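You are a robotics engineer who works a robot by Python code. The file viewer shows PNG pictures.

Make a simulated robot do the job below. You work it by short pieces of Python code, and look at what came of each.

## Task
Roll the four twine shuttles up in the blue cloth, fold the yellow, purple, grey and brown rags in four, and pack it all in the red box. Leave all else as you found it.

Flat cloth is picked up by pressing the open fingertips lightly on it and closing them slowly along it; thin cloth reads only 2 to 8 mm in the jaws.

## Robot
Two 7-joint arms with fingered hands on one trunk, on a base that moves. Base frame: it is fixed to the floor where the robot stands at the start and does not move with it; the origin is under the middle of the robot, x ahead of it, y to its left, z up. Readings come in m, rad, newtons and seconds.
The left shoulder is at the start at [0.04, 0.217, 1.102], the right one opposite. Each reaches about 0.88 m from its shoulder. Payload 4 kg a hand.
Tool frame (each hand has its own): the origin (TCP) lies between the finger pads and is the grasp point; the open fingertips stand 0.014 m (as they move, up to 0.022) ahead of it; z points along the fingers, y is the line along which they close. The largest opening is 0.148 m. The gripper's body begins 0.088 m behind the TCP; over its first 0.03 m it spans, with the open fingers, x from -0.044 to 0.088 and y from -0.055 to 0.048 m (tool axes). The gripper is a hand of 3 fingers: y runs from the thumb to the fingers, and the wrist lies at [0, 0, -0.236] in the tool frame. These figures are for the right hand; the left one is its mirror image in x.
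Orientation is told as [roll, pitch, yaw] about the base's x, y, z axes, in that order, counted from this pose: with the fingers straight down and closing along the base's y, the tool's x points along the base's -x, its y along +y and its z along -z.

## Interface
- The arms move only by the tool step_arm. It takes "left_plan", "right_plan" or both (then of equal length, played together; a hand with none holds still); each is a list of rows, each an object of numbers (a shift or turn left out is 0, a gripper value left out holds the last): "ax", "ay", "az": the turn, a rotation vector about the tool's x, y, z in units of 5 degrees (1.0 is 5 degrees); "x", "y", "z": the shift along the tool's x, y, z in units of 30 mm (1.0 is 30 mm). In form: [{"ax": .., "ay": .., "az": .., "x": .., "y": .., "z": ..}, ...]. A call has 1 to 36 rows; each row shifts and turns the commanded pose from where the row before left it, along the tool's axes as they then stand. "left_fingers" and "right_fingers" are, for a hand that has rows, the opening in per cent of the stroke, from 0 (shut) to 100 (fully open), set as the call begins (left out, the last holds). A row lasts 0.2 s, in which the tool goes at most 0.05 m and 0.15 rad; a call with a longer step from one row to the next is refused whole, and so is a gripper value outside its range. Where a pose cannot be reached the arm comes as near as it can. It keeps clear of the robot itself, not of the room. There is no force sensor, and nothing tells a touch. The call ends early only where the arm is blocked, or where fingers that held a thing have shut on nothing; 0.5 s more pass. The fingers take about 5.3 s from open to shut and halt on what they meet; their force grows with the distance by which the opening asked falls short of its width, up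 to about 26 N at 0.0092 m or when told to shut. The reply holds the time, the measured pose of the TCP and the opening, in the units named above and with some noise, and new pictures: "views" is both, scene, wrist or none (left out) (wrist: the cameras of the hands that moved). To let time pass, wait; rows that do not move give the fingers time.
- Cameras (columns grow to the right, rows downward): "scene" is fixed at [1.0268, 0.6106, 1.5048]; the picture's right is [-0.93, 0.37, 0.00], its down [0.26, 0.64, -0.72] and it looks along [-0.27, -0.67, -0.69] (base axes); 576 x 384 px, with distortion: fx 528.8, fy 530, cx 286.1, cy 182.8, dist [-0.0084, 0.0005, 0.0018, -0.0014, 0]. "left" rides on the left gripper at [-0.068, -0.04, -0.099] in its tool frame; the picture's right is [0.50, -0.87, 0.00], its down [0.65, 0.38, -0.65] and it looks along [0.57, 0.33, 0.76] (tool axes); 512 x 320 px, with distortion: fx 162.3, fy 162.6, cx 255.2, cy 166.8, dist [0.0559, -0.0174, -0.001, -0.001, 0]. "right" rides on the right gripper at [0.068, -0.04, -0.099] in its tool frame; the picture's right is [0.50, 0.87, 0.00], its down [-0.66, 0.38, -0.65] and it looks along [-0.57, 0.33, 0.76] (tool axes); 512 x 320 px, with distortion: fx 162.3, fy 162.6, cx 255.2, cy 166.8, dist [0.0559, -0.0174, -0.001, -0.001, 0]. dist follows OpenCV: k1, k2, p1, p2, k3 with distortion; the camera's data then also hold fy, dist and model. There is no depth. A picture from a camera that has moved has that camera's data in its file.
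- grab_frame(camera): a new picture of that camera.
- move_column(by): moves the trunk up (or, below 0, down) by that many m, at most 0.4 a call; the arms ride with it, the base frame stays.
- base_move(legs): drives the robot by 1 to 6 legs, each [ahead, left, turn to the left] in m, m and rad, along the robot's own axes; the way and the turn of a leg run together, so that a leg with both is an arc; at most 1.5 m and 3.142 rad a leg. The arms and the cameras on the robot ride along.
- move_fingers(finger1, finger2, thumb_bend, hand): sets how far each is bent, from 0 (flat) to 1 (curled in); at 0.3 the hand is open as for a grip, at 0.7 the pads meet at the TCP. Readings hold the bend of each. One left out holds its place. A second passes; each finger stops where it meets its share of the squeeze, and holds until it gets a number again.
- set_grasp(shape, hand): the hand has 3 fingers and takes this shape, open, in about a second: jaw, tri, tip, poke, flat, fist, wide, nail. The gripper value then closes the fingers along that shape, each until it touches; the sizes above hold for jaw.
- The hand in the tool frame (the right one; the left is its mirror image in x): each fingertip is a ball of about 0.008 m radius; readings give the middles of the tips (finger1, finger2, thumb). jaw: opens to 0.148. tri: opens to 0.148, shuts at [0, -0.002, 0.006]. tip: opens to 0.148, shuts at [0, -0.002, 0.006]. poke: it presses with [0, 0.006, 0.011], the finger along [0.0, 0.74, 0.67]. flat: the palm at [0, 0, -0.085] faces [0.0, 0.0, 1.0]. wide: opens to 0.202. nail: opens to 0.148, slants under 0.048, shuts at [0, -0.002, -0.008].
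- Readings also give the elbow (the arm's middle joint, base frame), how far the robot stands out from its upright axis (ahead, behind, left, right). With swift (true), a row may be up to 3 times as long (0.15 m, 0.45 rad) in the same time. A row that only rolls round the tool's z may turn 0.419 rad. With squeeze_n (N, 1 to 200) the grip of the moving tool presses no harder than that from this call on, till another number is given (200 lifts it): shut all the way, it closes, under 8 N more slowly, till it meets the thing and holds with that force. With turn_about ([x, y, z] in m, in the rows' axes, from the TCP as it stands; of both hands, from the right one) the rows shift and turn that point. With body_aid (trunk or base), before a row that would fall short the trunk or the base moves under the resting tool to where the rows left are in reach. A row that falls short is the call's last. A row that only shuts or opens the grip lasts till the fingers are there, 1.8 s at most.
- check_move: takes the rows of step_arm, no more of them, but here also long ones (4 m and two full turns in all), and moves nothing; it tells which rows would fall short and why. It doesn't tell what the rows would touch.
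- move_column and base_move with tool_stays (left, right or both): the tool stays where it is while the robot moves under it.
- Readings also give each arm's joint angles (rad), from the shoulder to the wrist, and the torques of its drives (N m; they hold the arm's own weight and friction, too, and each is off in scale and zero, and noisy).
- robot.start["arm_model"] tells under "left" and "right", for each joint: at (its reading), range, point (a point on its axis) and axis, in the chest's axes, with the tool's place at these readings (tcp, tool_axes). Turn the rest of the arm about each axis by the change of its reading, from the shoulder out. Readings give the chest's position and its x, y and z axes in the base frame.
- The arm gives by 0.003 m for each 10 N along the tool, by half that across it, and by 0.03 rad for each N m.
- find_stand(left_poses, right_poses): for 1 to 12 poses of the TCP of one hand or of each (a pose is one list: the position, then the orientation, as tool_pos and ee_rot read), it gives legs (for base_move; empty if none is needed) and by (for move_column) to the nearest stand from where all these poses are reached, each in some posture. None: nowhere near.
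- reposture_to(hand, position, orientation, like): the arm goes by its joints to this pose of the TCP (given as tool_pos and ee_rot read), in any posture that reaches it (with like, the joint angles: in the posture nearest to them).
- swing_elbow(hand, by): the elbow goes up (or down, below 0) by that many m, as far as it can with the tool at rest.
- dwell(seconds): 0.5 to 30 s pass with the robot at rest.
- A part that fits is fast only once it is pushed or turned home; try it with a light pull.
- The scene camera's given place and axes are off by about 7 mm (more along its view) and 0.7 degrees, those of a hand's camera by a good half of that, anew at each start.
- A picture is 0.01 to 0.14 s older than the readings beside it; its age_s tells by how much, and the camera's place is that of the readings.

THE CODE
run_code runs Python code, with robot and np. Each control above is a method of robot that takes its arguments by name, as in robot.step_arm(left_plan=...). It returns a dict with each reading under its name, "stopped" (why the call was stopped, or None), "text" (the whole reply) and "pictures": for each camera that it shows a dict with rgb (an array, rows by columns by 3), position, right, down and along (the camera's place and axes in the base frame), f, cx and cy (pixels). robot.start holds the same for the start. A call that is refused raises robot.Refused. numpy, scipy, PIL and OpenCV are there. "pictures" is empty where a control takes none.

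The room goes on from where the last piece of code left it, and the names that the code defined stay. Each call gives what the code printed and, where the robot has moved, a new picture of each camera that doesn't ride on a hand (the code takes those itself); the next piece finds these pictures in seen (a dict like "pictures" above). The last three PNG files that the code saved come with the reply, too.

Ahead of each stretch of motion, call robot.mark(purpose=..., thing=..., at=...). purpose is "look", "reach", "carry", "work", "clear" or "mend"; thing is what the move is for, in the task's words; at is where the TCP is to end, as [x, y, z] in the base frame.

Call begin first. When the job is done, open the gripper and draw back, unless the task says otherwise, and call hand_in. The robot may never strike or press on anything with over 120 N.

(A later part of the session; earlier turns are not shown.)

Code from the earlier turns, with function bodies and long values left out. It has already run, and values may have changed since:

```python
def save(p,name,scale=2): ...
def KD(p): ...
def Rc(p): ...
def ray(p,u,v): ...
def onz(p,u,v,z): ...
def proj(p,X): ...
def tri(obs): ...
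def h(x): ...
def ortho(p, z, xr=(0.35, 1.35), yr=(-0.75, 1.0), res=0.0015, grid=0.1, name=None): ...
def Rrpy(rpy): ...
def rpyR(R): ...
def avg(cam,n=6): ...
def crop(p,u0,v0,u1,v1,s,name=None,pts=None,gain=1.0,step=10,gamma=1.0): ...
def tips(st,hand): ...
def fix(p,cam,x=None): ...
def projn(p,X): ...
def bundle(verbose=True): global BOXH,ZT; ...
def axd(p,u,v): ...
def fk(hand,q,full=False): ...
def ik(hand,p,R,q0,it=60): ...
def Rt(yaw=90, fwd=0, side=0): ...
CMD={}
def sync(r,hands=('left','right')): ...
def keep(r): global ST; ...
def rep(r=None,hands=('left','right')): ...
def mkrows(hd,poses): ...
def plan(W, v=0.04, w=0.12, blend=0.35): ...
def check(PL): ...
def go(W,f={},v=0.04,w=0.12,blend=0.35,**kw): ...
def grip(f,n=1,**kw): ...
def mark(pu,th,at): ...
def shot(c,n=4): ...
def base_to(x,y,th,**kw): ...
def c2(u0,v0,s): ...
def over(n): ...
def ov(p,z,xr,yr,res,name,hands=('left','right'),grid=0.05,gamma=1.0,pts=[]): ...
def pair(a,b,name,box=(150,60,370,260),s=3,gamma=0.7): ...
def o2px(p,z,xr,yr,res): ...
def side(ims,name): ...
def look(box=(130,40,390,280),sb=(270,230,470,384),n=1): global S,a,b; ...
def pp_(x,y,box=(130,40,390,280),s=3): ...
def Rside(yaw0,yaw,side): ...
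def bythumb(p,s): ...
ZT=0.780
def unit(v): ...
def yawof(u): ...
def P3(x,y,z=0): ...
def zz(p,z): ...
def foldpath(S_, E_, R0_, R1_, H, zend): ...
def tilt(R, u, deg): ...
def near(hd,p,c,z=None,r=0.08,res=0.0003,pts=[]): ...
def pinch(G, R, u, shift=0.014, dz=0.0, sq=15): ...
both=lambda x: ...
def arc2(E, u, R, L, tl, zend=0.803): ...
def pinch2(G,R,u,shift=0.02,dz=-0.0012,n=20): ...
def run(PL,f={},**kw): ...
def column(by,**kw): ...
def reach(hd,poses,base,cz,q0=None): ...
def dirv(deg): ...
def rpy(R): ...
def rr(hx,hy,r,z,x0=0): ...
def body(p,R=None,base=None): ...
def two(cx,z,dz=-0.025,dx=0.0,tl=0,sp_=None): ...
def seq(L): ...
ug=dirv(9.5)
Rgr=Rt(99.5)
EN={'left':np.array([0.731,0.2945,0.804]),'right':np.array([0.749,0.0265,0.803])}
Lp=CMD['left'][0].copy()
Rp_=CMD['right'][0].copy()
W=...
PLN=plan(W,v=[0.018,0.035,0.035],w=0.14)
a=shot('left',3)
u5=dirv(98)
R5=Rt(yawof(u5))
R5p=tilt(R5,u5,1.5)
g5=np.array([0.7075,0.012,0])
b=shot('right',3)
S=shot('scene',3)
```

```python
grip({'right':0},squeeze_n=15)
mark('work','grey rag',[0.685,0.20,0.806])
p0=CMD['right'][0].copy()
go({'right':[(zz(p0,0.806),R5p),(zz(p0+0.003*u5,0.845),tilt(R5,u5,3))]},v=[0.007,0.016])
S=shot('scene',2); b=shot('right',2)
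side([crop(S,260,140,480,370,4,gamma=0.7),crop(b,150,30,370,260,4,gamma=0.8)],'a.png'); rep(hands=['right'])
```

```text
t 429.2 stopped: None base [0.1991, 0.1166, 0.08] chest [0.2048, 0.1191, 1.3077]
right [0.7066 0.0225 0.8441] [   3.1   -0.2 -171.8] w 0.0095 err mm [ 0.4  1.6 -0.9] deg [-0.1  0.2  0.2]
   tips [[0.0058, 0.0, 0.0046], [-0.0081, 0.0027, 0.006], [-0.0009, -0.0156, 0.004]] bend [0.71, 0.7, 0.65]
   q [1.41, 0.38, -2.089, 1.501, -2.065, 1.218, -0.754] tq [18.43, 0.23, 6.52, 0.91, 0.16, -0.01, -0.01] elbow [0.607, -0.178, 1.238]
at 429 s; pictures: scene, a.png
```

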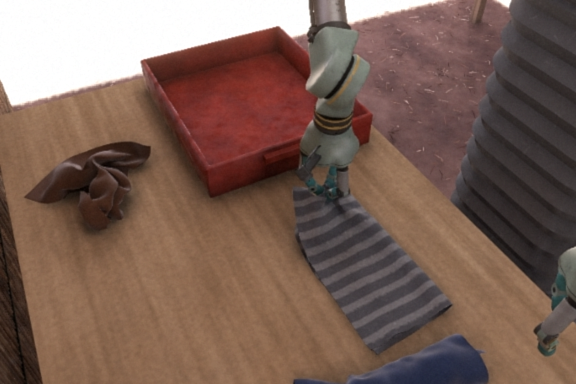

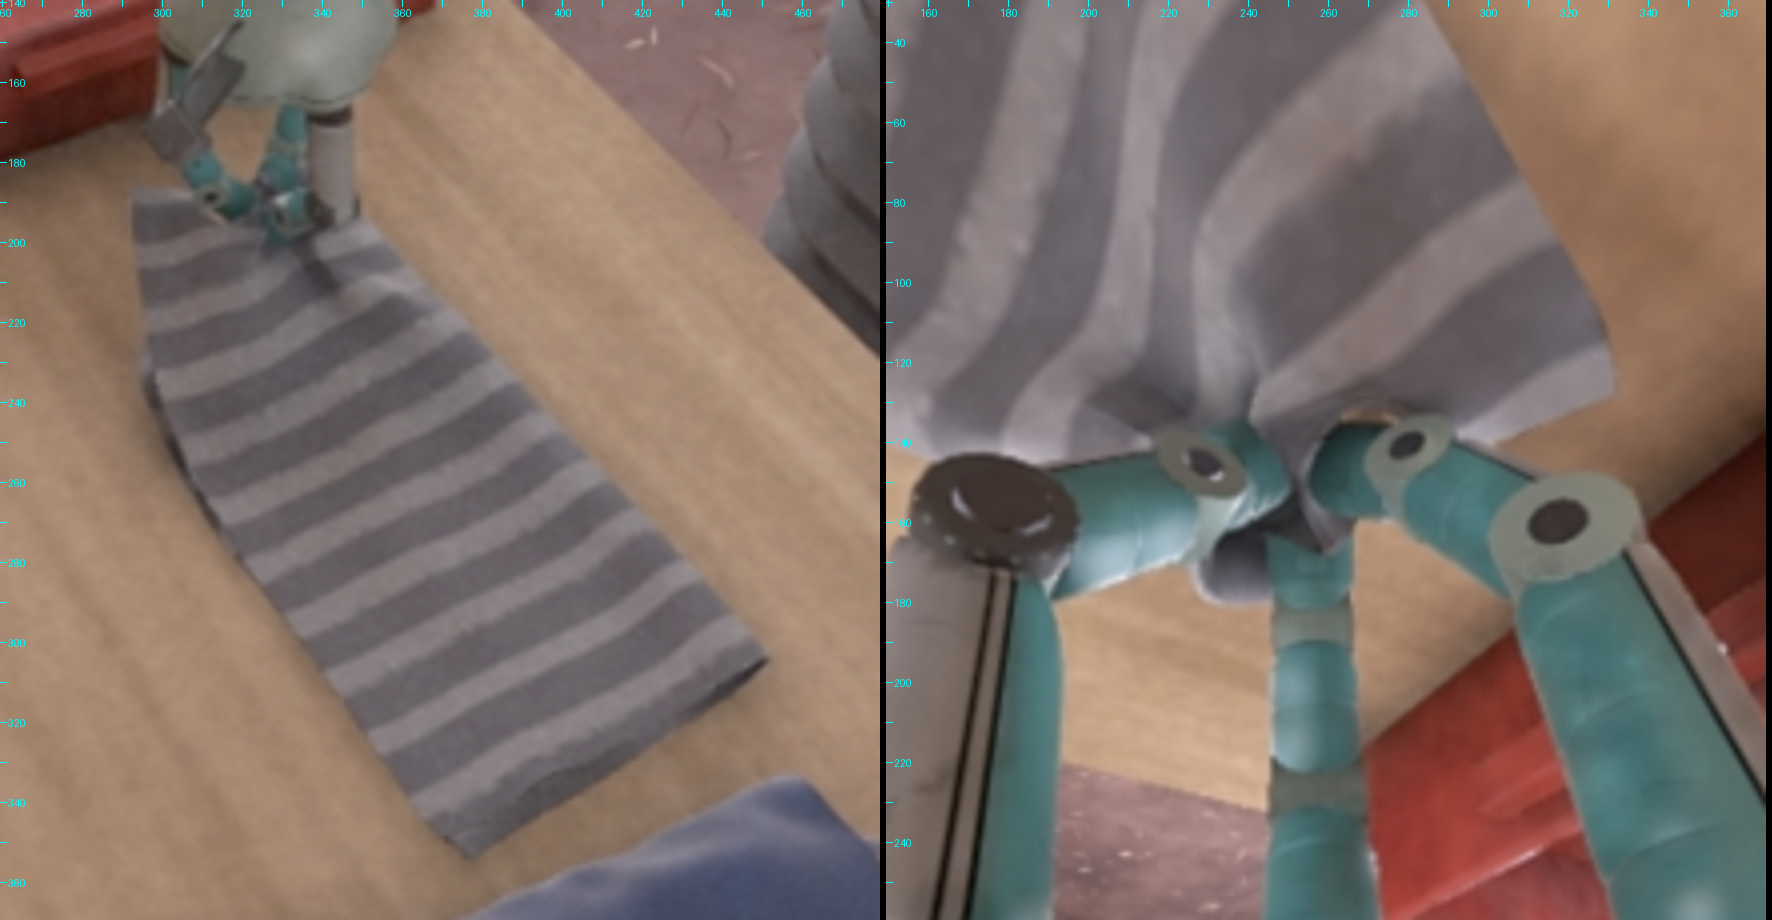

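```python
go({'right':[(zz(p0-0.008*u5,0.897),tilt(R5,u5,8))]},v=0.018)
S=shot('scene',2); b=shot('right',2); a=shot('left',2)
side([crop(S,260,120,480,350,4,gamma=0.7),crop(b,150,30,370,260,4,gamma=0.8)],'a.png'); rep(hands=['right'])
ov(S,ZT+0.003,(0.55,0.85),(-0.08,0.36),0.0005,'c.png',gamma=0.7)
```

```text
t 430.3 stopped: None base [0.1991, 0.1166, 0.08] chest [0.2048, 0.1192, 1.3077]
right [0.7082 0.0115 0.8965] [   7.9   -0.1 -171.8] w 0.0095 err mm [ 0.4  1.5 -0.5] deg [0.1 0.1 0.2]
   tips [[0.0058, 0.0, 0.0046], [-0.0081, 0.0027, 0.006], [-0.0009, -0.0156, 0.004]] bend [0.71, 0.7, 0.65]
   q [1.539, 0.38, -2.122, 1.6, -2.061, 1.342, -0.738] tq [19.43, 0.09, 5.83, 0.61, 0.15, 0.24, 0.0] elbow [0.613, -0.178, 1.282]
at 430 s; pictures: scene, a.png, c.png
```

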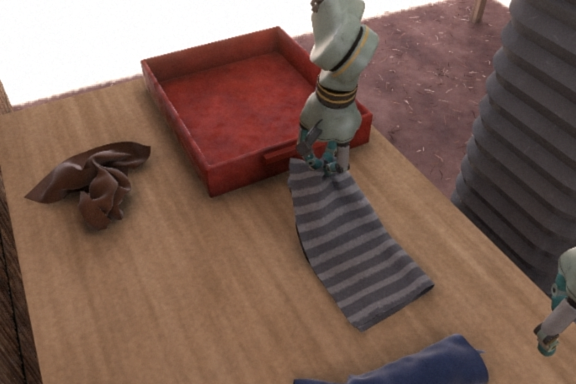

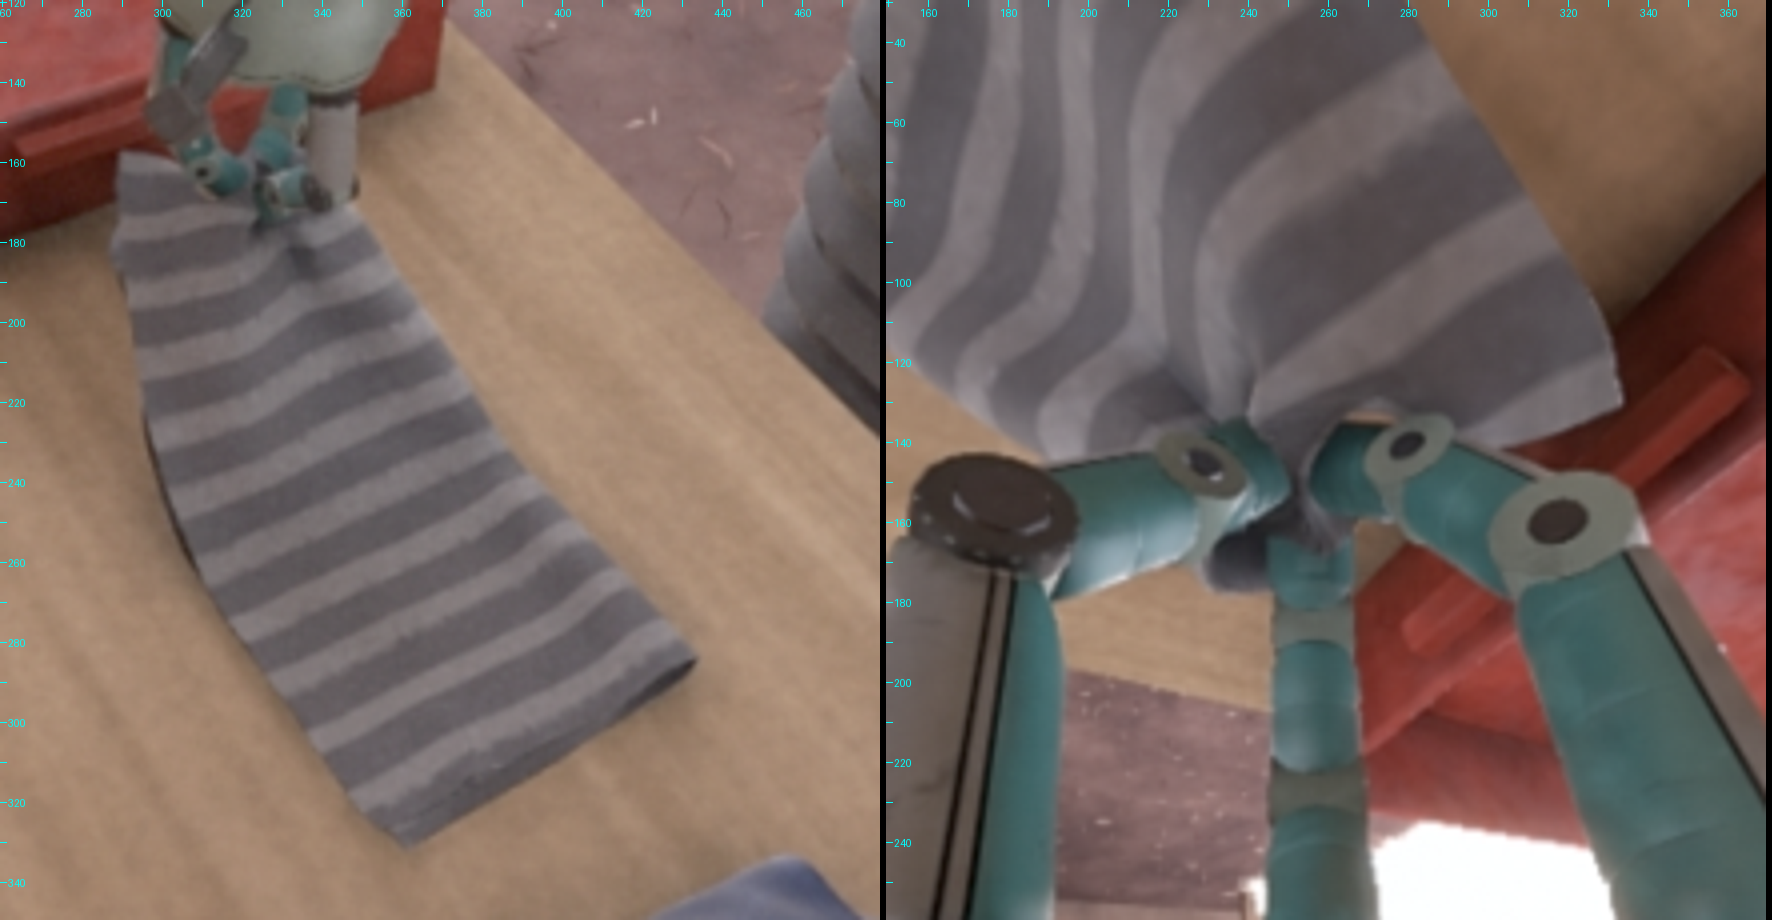

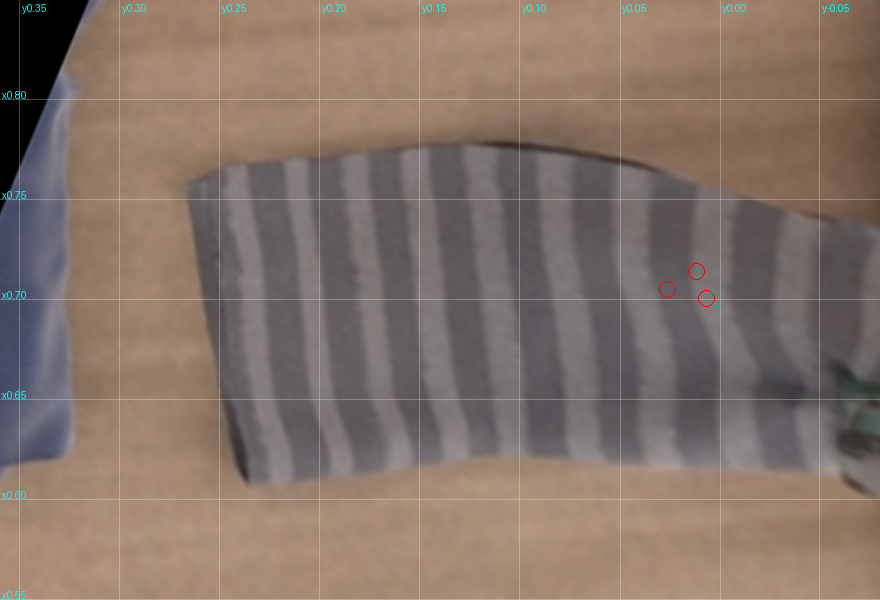

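```python
u5=dirv(98); E5=np.array([0.680,0.212,0.806])
go({'right':[(zz(E5-0.145*u5,0.905),tilt(R5,u5,14)),(zz(E5-0.09*u5,0.897),tilt(R5,u5,20)),(zz(E5-0.035*u5,0.853),tilt(R5,u5,22)),(zz(E5-0.008*u5,0.82),tilt(R5,u5,18)),(E5,tilt(R5,u5,12))]},v=0.02); rep(hands=['right'])
b0=shot('right',2); S0=shot('scene',2)
go({'right':[(E5,tilt(R5,u5,3))]},{'right':25},w=0.025)
b=shot('right',3); S=shot('scene',3)
side([crop(b0,140,20,400,240,3,gamma=0.8),crop(b,140,20,400,240,3,gamma=0.8)],'a.png'); side([crop(S0,300,220,450,350,5,gamma=0.7),crop(S,300,220,450,350,5,gamma=0.7)],'b.png')
ov(b,ZT+0.01,(0.56,0.82),(0.04,0.32),0.0004,'c.png',gamma=0.8)
```

```text
t 433.6 stopped: None base [0.1991, 0.1166, 0.078] chest [0.2042, 0.1198, 1.308]
right [0.6809 0.2125 0.8061] [  12.2   -0.2 -171.8] w 0.0091 err mm [0.9 0.5 0.1] deg [-0.2  0.1  0.2]
   tips [[0.0058, 0.0, 0.0046], [-0.0081, 0.0027, 0.006], [-0.0009, -0.0156, 0.004]] bend [0.71, 0.7, 0.65]
   q [1.222, -0.22, -2.039, 0.885, -2.135, 1.489, -0.829] tq [16.03, -2.5, 4.95, 1.3, 0.22, -0.26, 0.03] elbow [0.572, 0.037, 1.176]
at 435 s; pictures: scene, a.png, b.png, c.png
```

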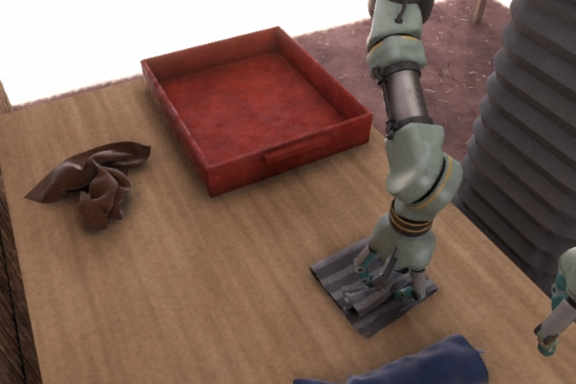

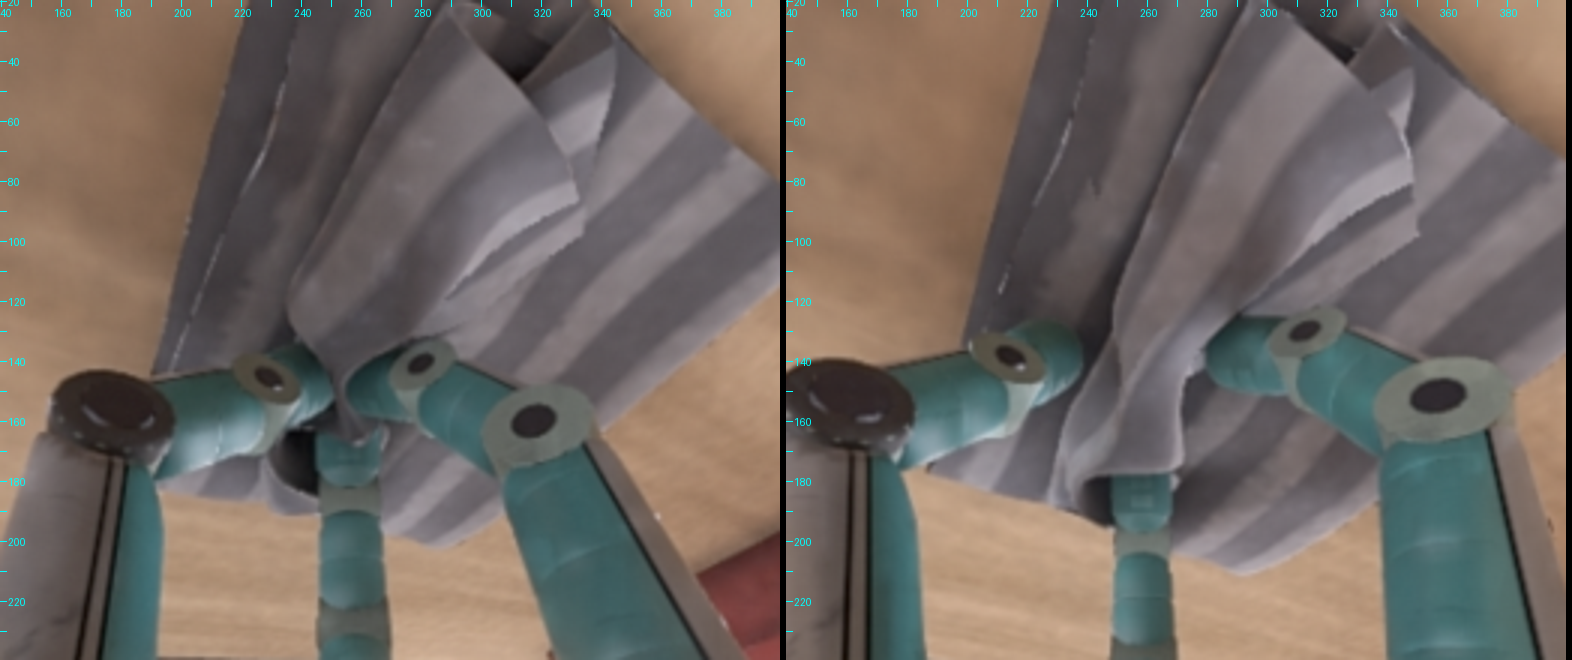

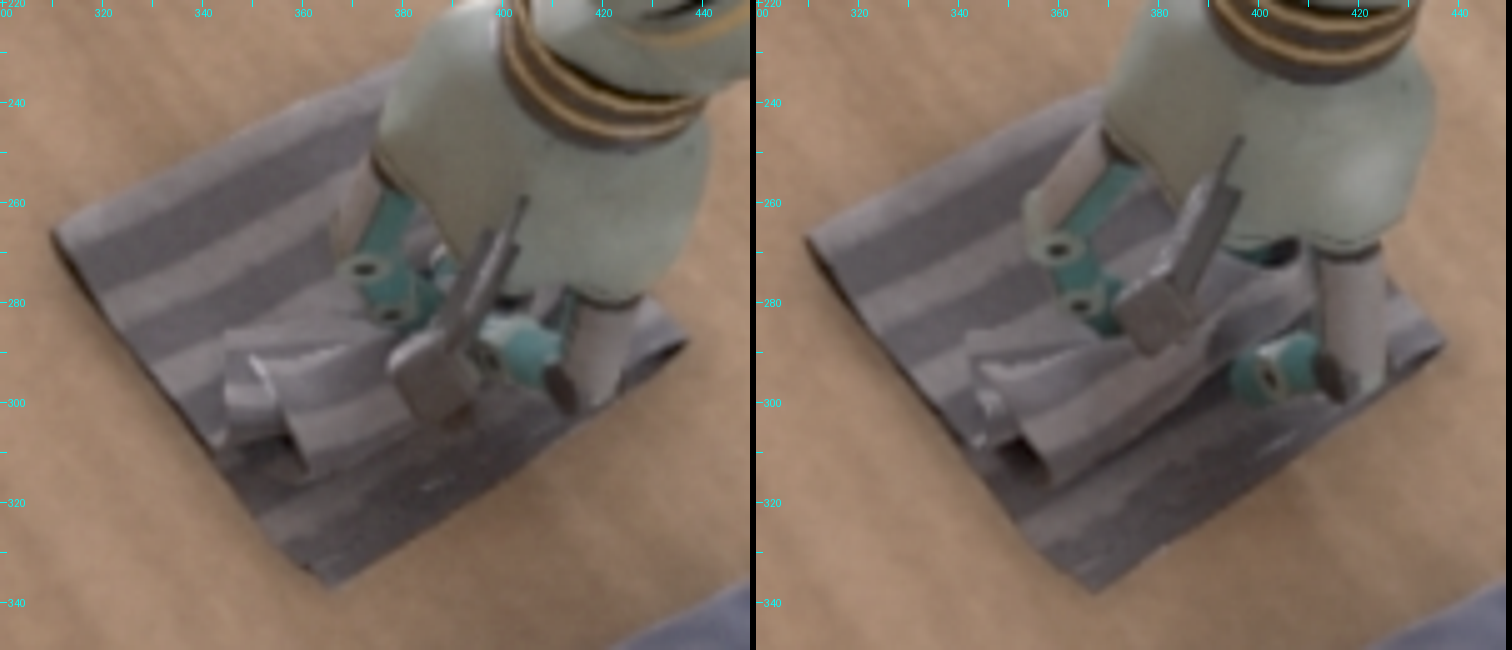

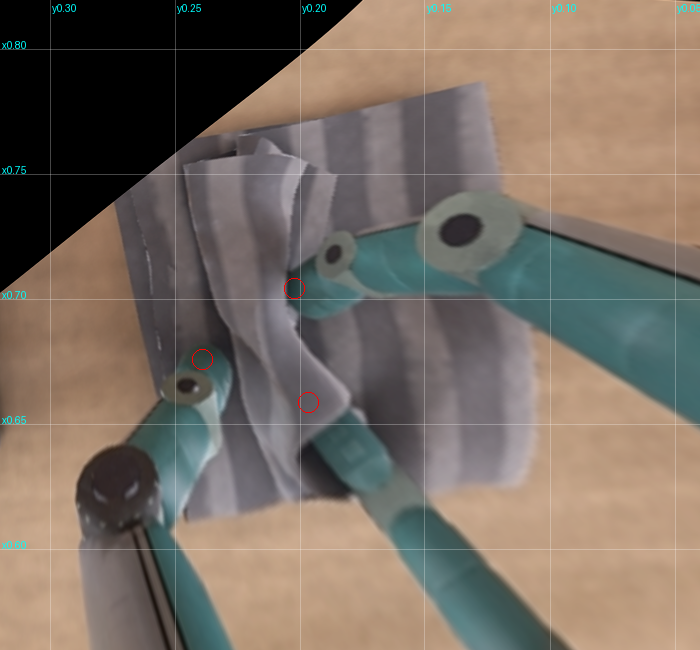

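```python
go({'right':[(np.array([0.684,0.192,0.8035]),tilt(R5,u5,-3))]},{'right':60},v=0.0022,w=0.02)
b0=shot('right',2); rep(hands=['right'])
crop(b0,140,0,420,240,4,'a.png',gamma=0.8)
ov(b0,ZT+0.01,(0.56,0.82),(0.04,0.32),0.0004,'c.png',gamma=0.8)
```

```text
t 437.7 stopped: None base [0.1991, 0.1166, 0.08] chest [0.2047, 0.1199, 1.3079]
right [0.6839 0.1939 0.8025] [  -2.7    0.  -171.8] w 0.0875 err mm [-0.1  1.9 -1. ] deg [-0.3 -0.   0.2]
   tips [[0.0458, 0.0252, 0.0061], [-0.0451, 0.0262, 0.0053], [-0.0002, -0.0524, 0.0053]] bend [0.46, 0.46, 0.46]
   q [1.203, 0.035, -1.904, 1.161, -2.135, 1.265, -0.75] tq [18.12, -1.07, 6.13, 2.0, 0.16, -0.08, -0.03] elbow [0.592, -0.051, 1.168]
at 438 s; pictures: scene, a.png, c.png
```

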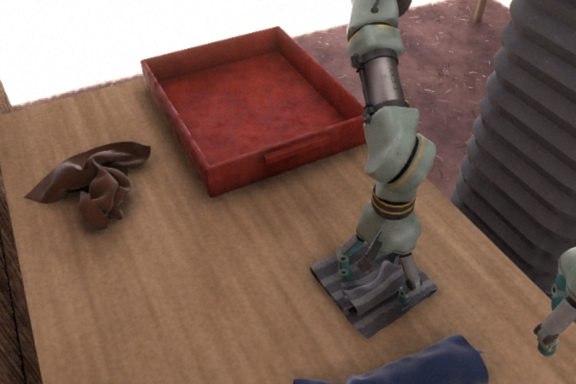

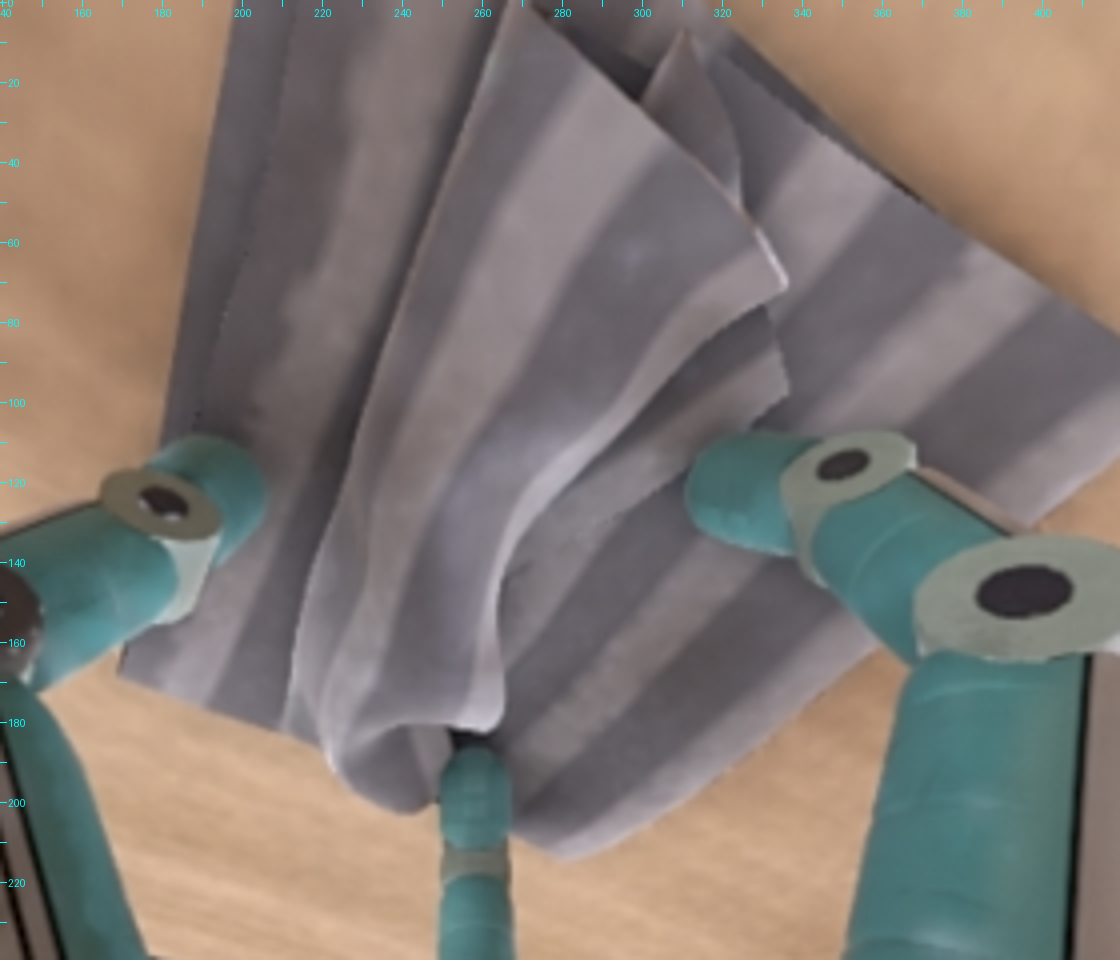

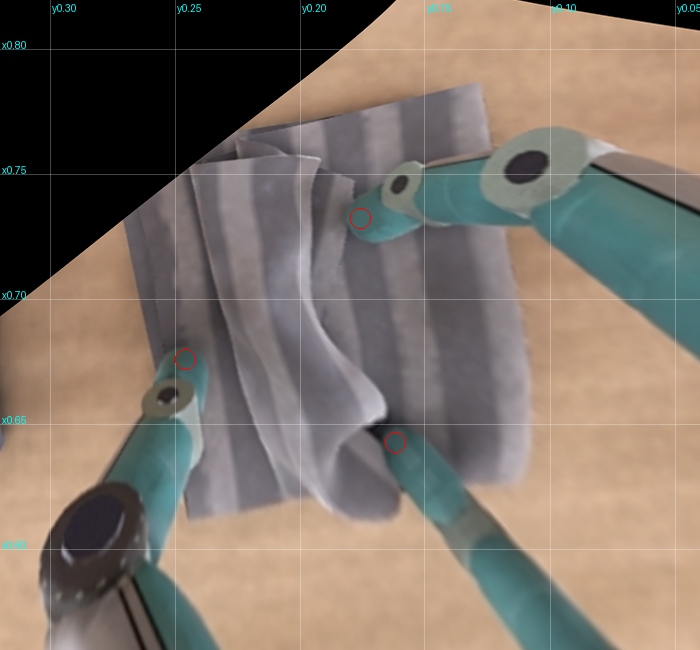

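```python
p0=CMD['right'][0].copy()
go({'right':[(zz(p0+0.035*u5,0.803),tilt(R5,u5,-5)),(zz(p0+0.062*u5,0.809),tilt(R5,u5,-9)),(zz(p0+0.082*u5,0.816),tilt(R5,u5,-12))]},v=0.008)
b0=shot('right',2); S0=shot('scene',2)
crop(b0,140,40,460,280,3,'a.png',gamma=0.8); crop(S0,300,220,480,384,5,'b.png',gamma=0.7)
ov(b0,ZT+0.01,(0.56,0.82),(0.08,0.36),0.0004,'c.png',gamma=0.8)
```

```text
at 441 s; pictures: scene, a.png, b.png, c.png
```

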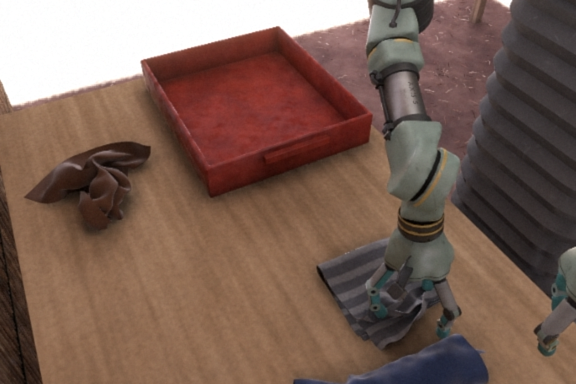

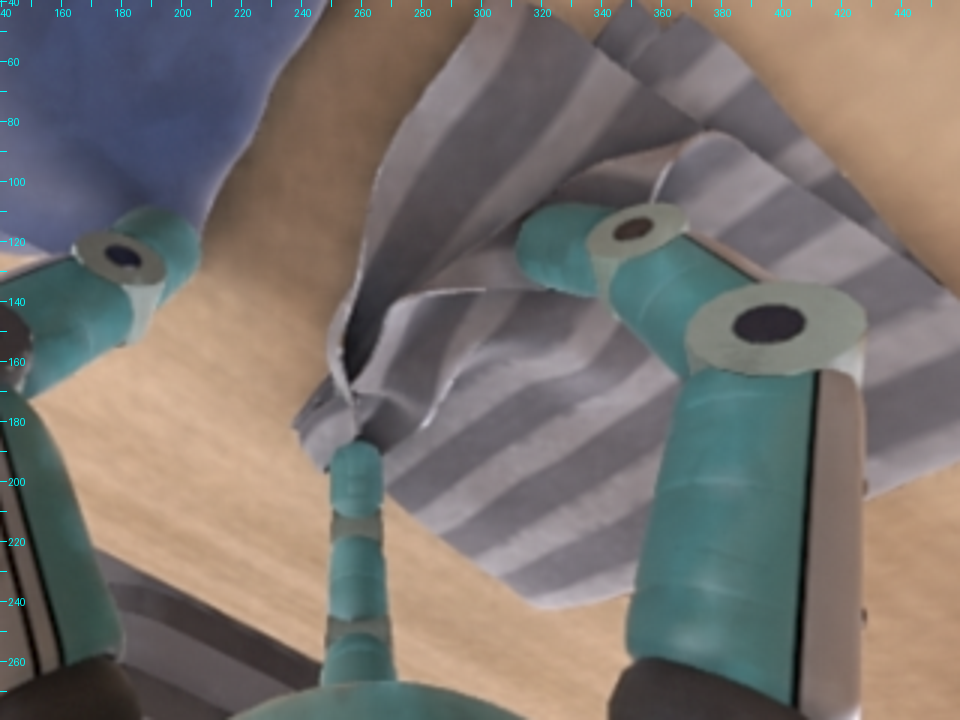

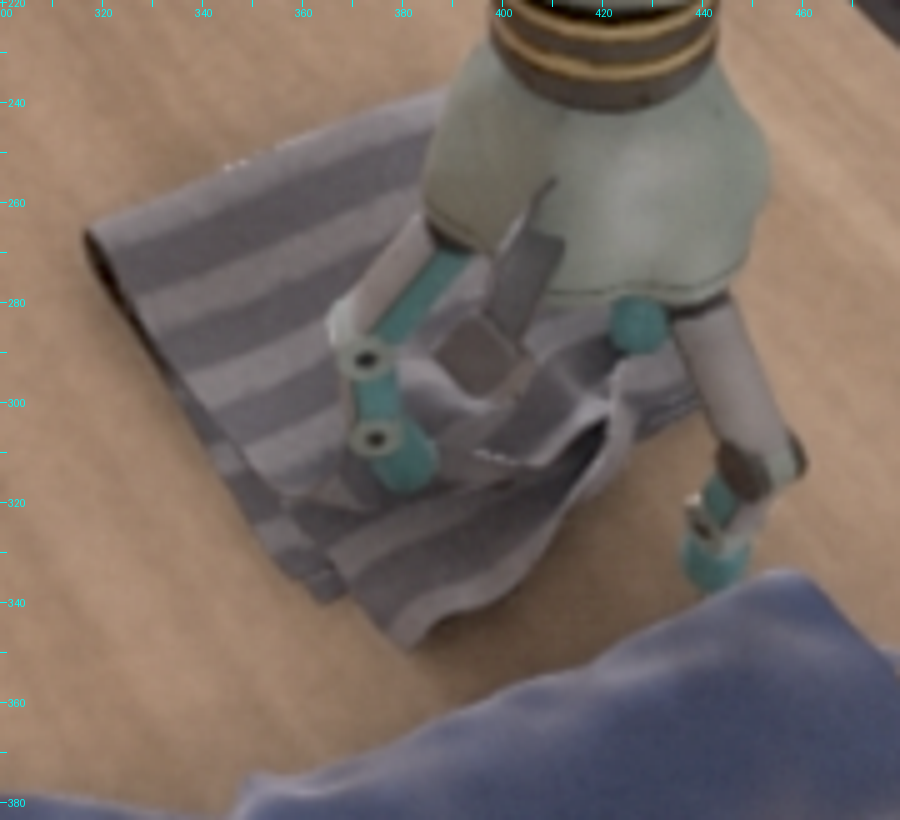

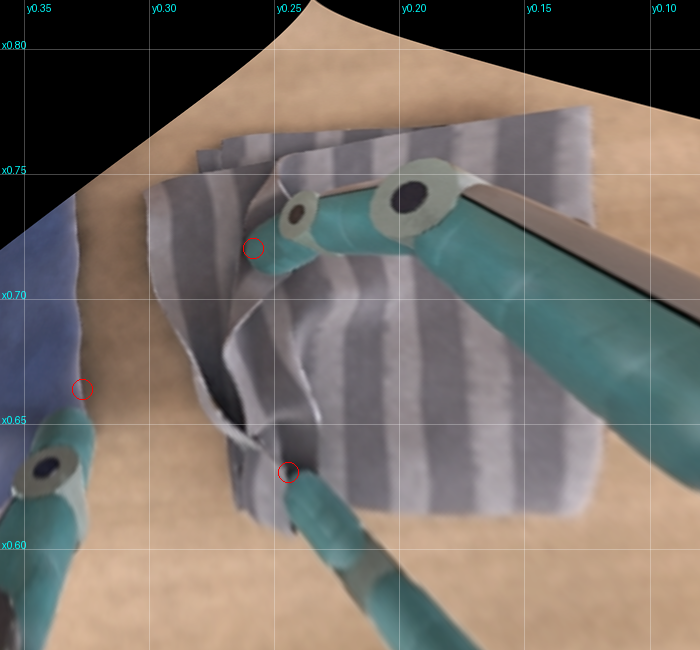

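```python
p0=CMD['right'][0].copy()
go({'right':[(zz(p0+0.003*u5,0.84),tilt(R5,u5,-10)),(np.array([0.69,0.225,0.85]),tilt(R5,u5,-6))]},v=[0.012,0.02])
b=shot('right',3); S=shot('scene',3)
crop(b,140,0,400,220,4,'a.png',gamma=0.8); crop(S,300,220,480,384,5,'b.png',gamma=0.7)
ov(b,ZT+0.01,(0.56,0.82),(0.08,0.36),0.0004,'c.png',gamma=0.8)
```

```text
at 442 s; pictures: scene, a.png, b.png, c.png
```

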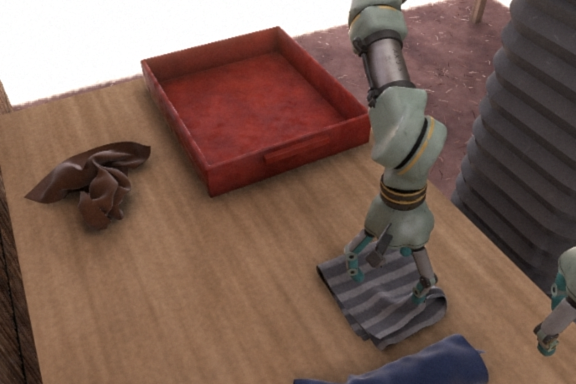

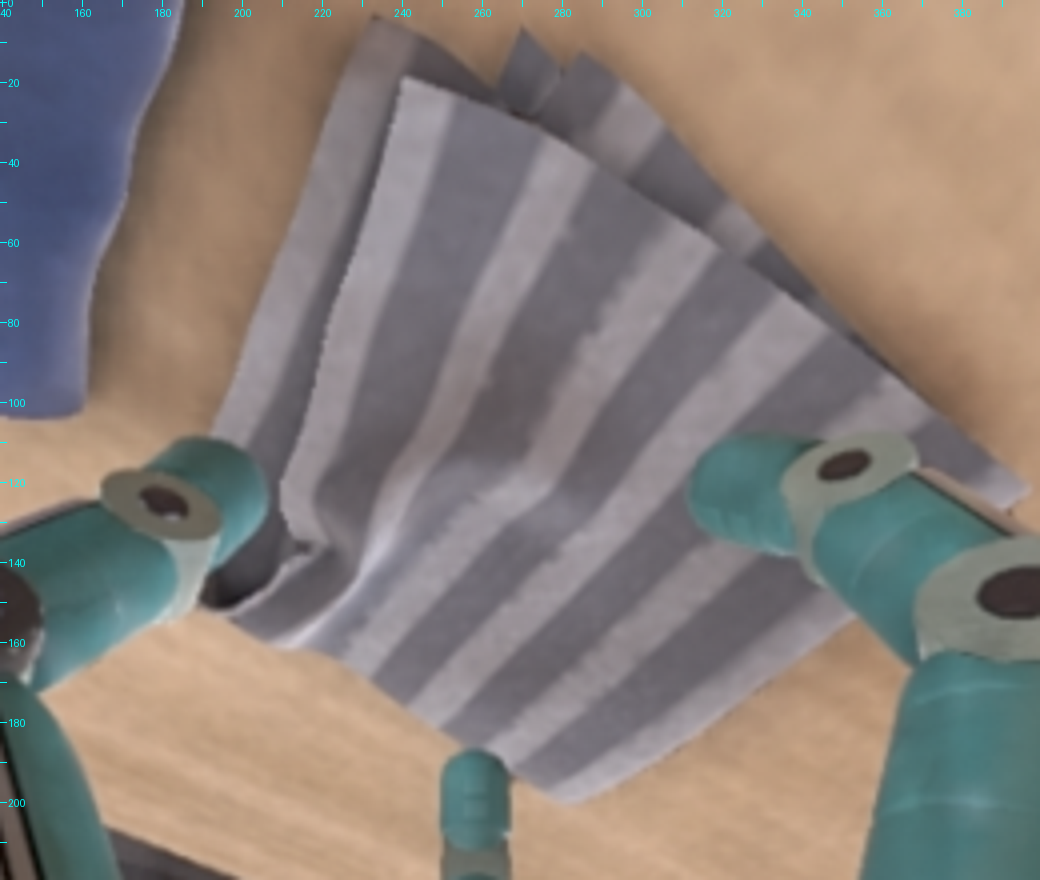

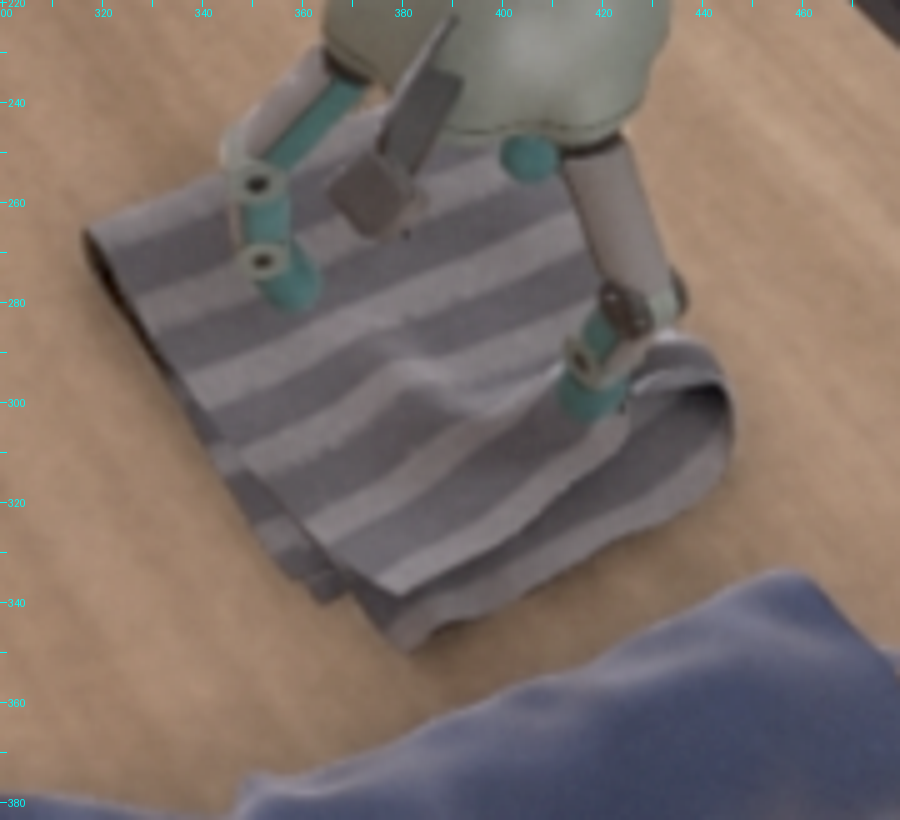

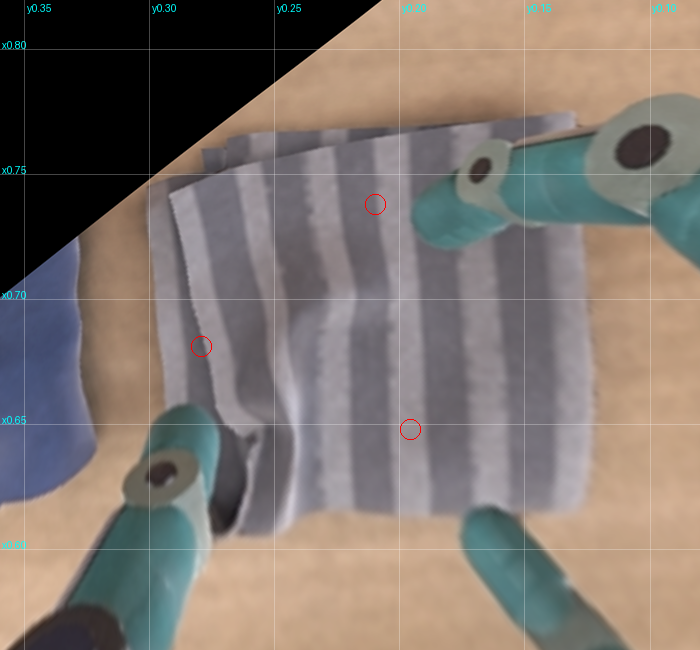

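```python
mark('carry','grey rag',[0.822,0.085,0.799])
column(-0.12,tool_stays='both'); rep()
Rs=Rt(186)
W={'right':[(np.array([0.692,0.197,0.82]),Rs),(np.array([0.692,0.197,0.7995]),Rs)]}
c=check(plan({'right':W['right']+[(np.array([0.822,0.087,0.7995]),Rs)]},v=0.02))
if 'every row is in reach' in c['text']:
    go(W,v=[0.02,0.006]); rep(hands=['right'])
    go({'right':[(np.array([0.822,0.087,0.7995]),Rs)]},v=0.014); rep(hands=['right'])
    b=shot('right',2); S=shot('scene',2)
    side([crop(b,100,0,420,260,3,gamma=0.8),crop(S,200,170,400,350,4,gamma=0.7)],'a.png')
```

```text
t 444.6 stopped: None base [0.1991, 0.1166, 0.08] chest [0.2043, 0.1199, 1.1875]
left [0.6007 0.442  0.9597] [-0.1  0.  94.2] w 0.0528 err mm [0. 0. 0.] deg [0. 0. 0.]
   tips [[-0.0295, 0.0171, 0.007], [0.0306, 0.0174, 0.0066], [-0.0001, -0.0347, 0.006]] bend [0.55, 0.55, 0.56]
   q [1.525, 1.023, -1.475, 2.068, -2.232, 1.998, 0.374] tq [9.59, 0.51, 7.43, -0.66, -0.05, -0.07, 0.1] elbow [0.412, 0.649, 1.181]
right [0.6895 0.2273 0.849 ] [  -5.9   -0.2 -171.7] w 0.0875 err mm [0. 0. 0.] deg [0. 0. 0.]
   tips [[0.0458, 0.0252, 0.0061], [-0.0451, 0.0262, 0.0053], [-0.0002, -0.0524, 0.0053]] bend [0.46, 0.46, 0.46]
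   q [1.485, 0.073, -1.78, 1.4, -2.016, 1.475, -0.726] tq [19.83, 0.57, 6.71, 0.98, 0.23, -0.03, -0.1] elbow [0.62, -0.062, 1.151]
12 rows: every row is in reach
right fingertips at the last pose, as now bent (base frame): [[0.869, 0.065, 0.794], [0.78, 0.056, 0.793], [0.816, 0.138, 0.794]]
t 446.2 stopped: None base [0.1991, 0.1166, 0.08] chest [0.2043, 0.1199, 1.1875]
right [0.6922 0.1967 0.7999] [   0.     0.1 -174.1] w 0.0875 err mm [ 0.2 -0.3  0.4] deg [ 0.  -0.1 -0.1]
   tips [[0.0458, 0.0252, 0.0061], [-0.0451, 0.0262, 0.0053], [-0.0002, -0.0524, 0.0053]] bend [0.46, 0.46, 0.46]
   q [1.436, 0.065, -1.869, 1.365, -2.077, 1.471, -0.681] tq [18.95, -0.68, 6.77, 1.13, 0.03, -0.07, 0.05] elbow [0.617, -0.06, 1.13]
t 449.4 stopped: None base [0.1991, 0.1166, 0.08] chest [0.2045, 0.1195, 1.1875]
right [0.8229 0.0857 0.7992] [  -0.1    0.1 -174.1] w 0.0878 err mm [ 0.9 -1.3 -0.3] deg [ 0.1 -0.1 -0.1]
   tips [[0.0458, 0.0252, 0.0061], [-0.0451, 0.0262, 0.0053], [-0.0002, -0.0524, 0.0053]] bend [0.46, 0.46, 0.46]
   q [1.429, 0.148, -1.871, 0.89, -1.899, 1.454, -1.262] tq [21.36, 0.75, 5.21, 0.56, -0.03, -0.08, 0.08] elbow [0.618, -0.09, 1.128]
at 449 s; pictures: scene, a.png
```

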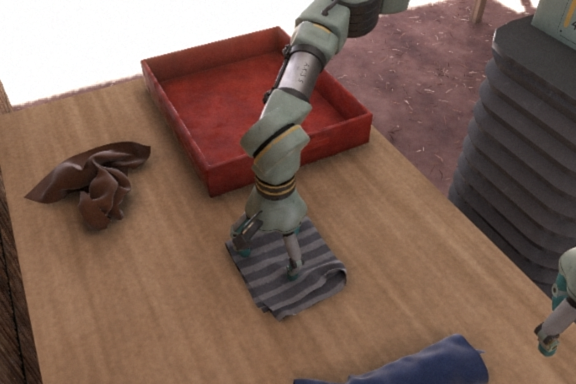

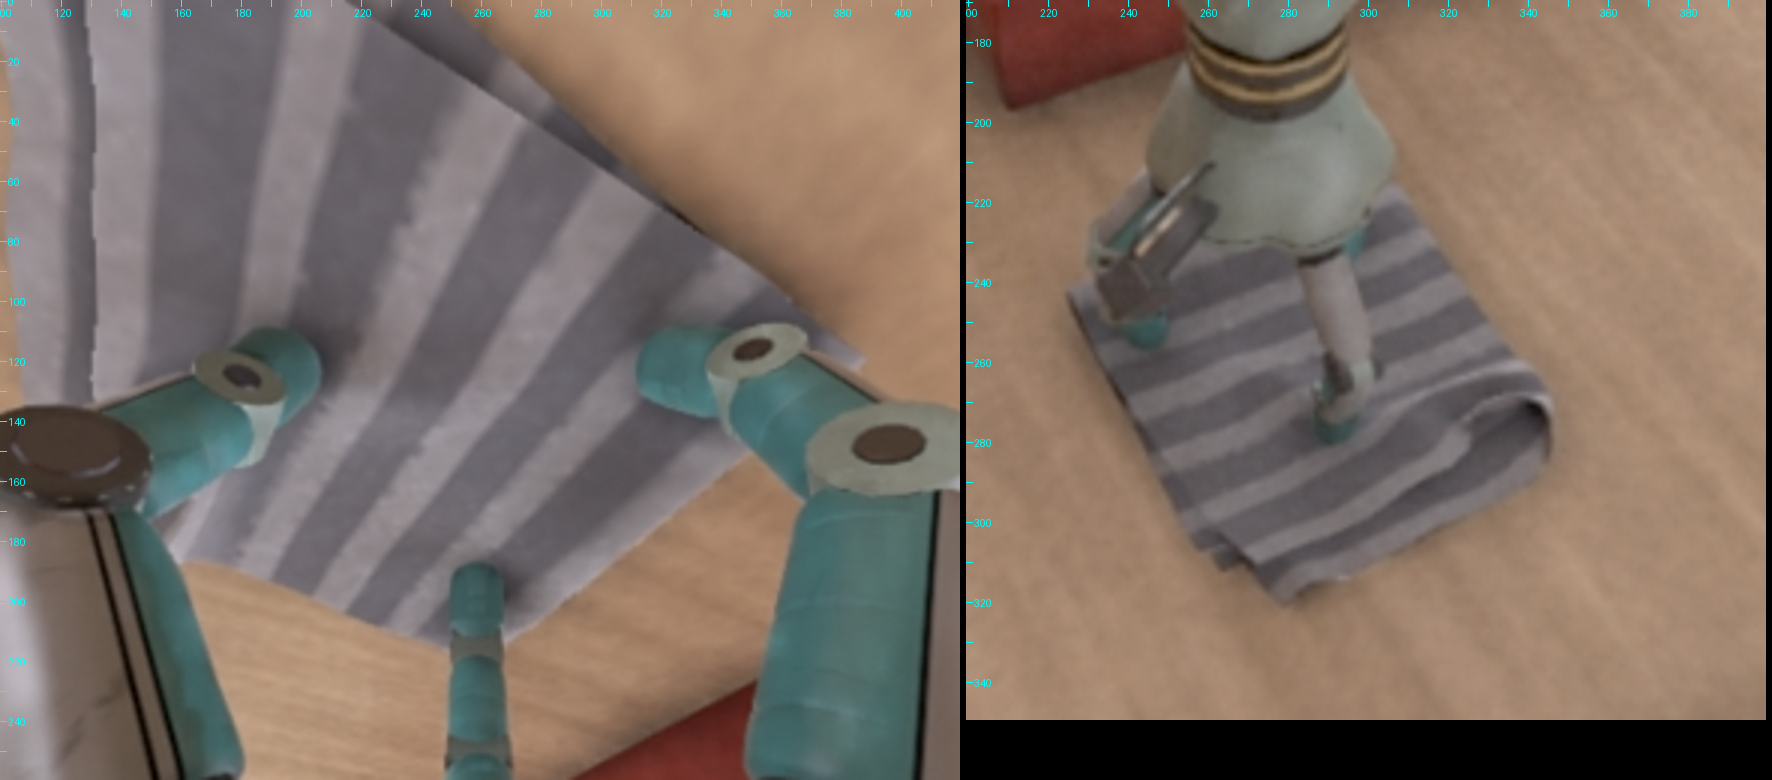

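```python
mark('reach','brown rag',[0.975,-0.27,0.792])
p0=CMD['right'][0].copy()
bs=(0.215,-0.16,np.radians(45))
pE,RE=body([0.45,-0.50,0.94],Rt(35))
W={'right':[(zz(p0,0.84),Rs),(np.array([0.80,0.0,0.93]),Rt(150)),(np.array([0.75,-0.18,0.945]),Rt(90)),(pE,RE)]}
PLN=plan(W,v=[0.015,0.04,0.04,0.04],w=0.14); c=check(PLN)
if 'every row is in reach' in c['text']:
    run({'right':PLN['right'][:3]}); run({'right':PLN['right'][3:]},{'right':32})
    r=base_to(*bs); rep()
    b0=shot('right',4); S=shot('scene',3)
    crop(b0,0,0,512,320,2,'a.png',gamma=0.8)
    ov(b0,ZT+0.003,(0.85,1.25),(-0.42,-0.02),0.0005,'c.png',gamma=0.7)
```

```text
21 rows: every row is in reach
right fingertips at the last pose, as now bent (base frame): [[0.636, -0.356, 0.933], [0.705, -0.298, 0.933], [0.72, -0.387, 0.933]]
t 457.9 stopped: None base [0.2144, -0.1586, 0.787] chest [0.2199, -0.1528, 1.1852]
left [0.3127 0.3509 0.9577] [  0.1   0.1 134.7] w 0.0528 err mm [0. 0. 0.] deg [0. 0. 0.]
   tips [[-0.0295, 0.0171, 0.007], [0.0306, 0.0174, 0.0066], [-0.0001, -0.0347, 0.006]] bend [0.55, 0.55, 0.56]
   q [1.525, 1.023, -1.475, 2.058, -2.227, 1.997, 0.367] tq [10.84, 0.3, 7.38, 0.15, -0.1, 0.02, 0.13] elbow [0.033, 0.385, 1.179]
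right [ 0.8888 -0.192   0.9397] [ 0.  -0.1 80.2] w 0.0465 err mm [0. 0. 0.] deg [0. 0. 0.]
   tips [[0.027, 0.0161, 0.0055], [-0.0271, 0.0165, 0.006], [-0.0004, -0.0308, 0.006]] bend [0.58, 0.57, 0.58]
   q [1.676, 1.29, -1.733, 1.606, -2.114, 1.813, 0.705] tq [11.17, -0.43, 7.5, 0.52, 0.18, -0.07, -0.06] elbow [0.733, -0.431, 1.195]
at 458 s; pictures: scene, a.png, c.png
```

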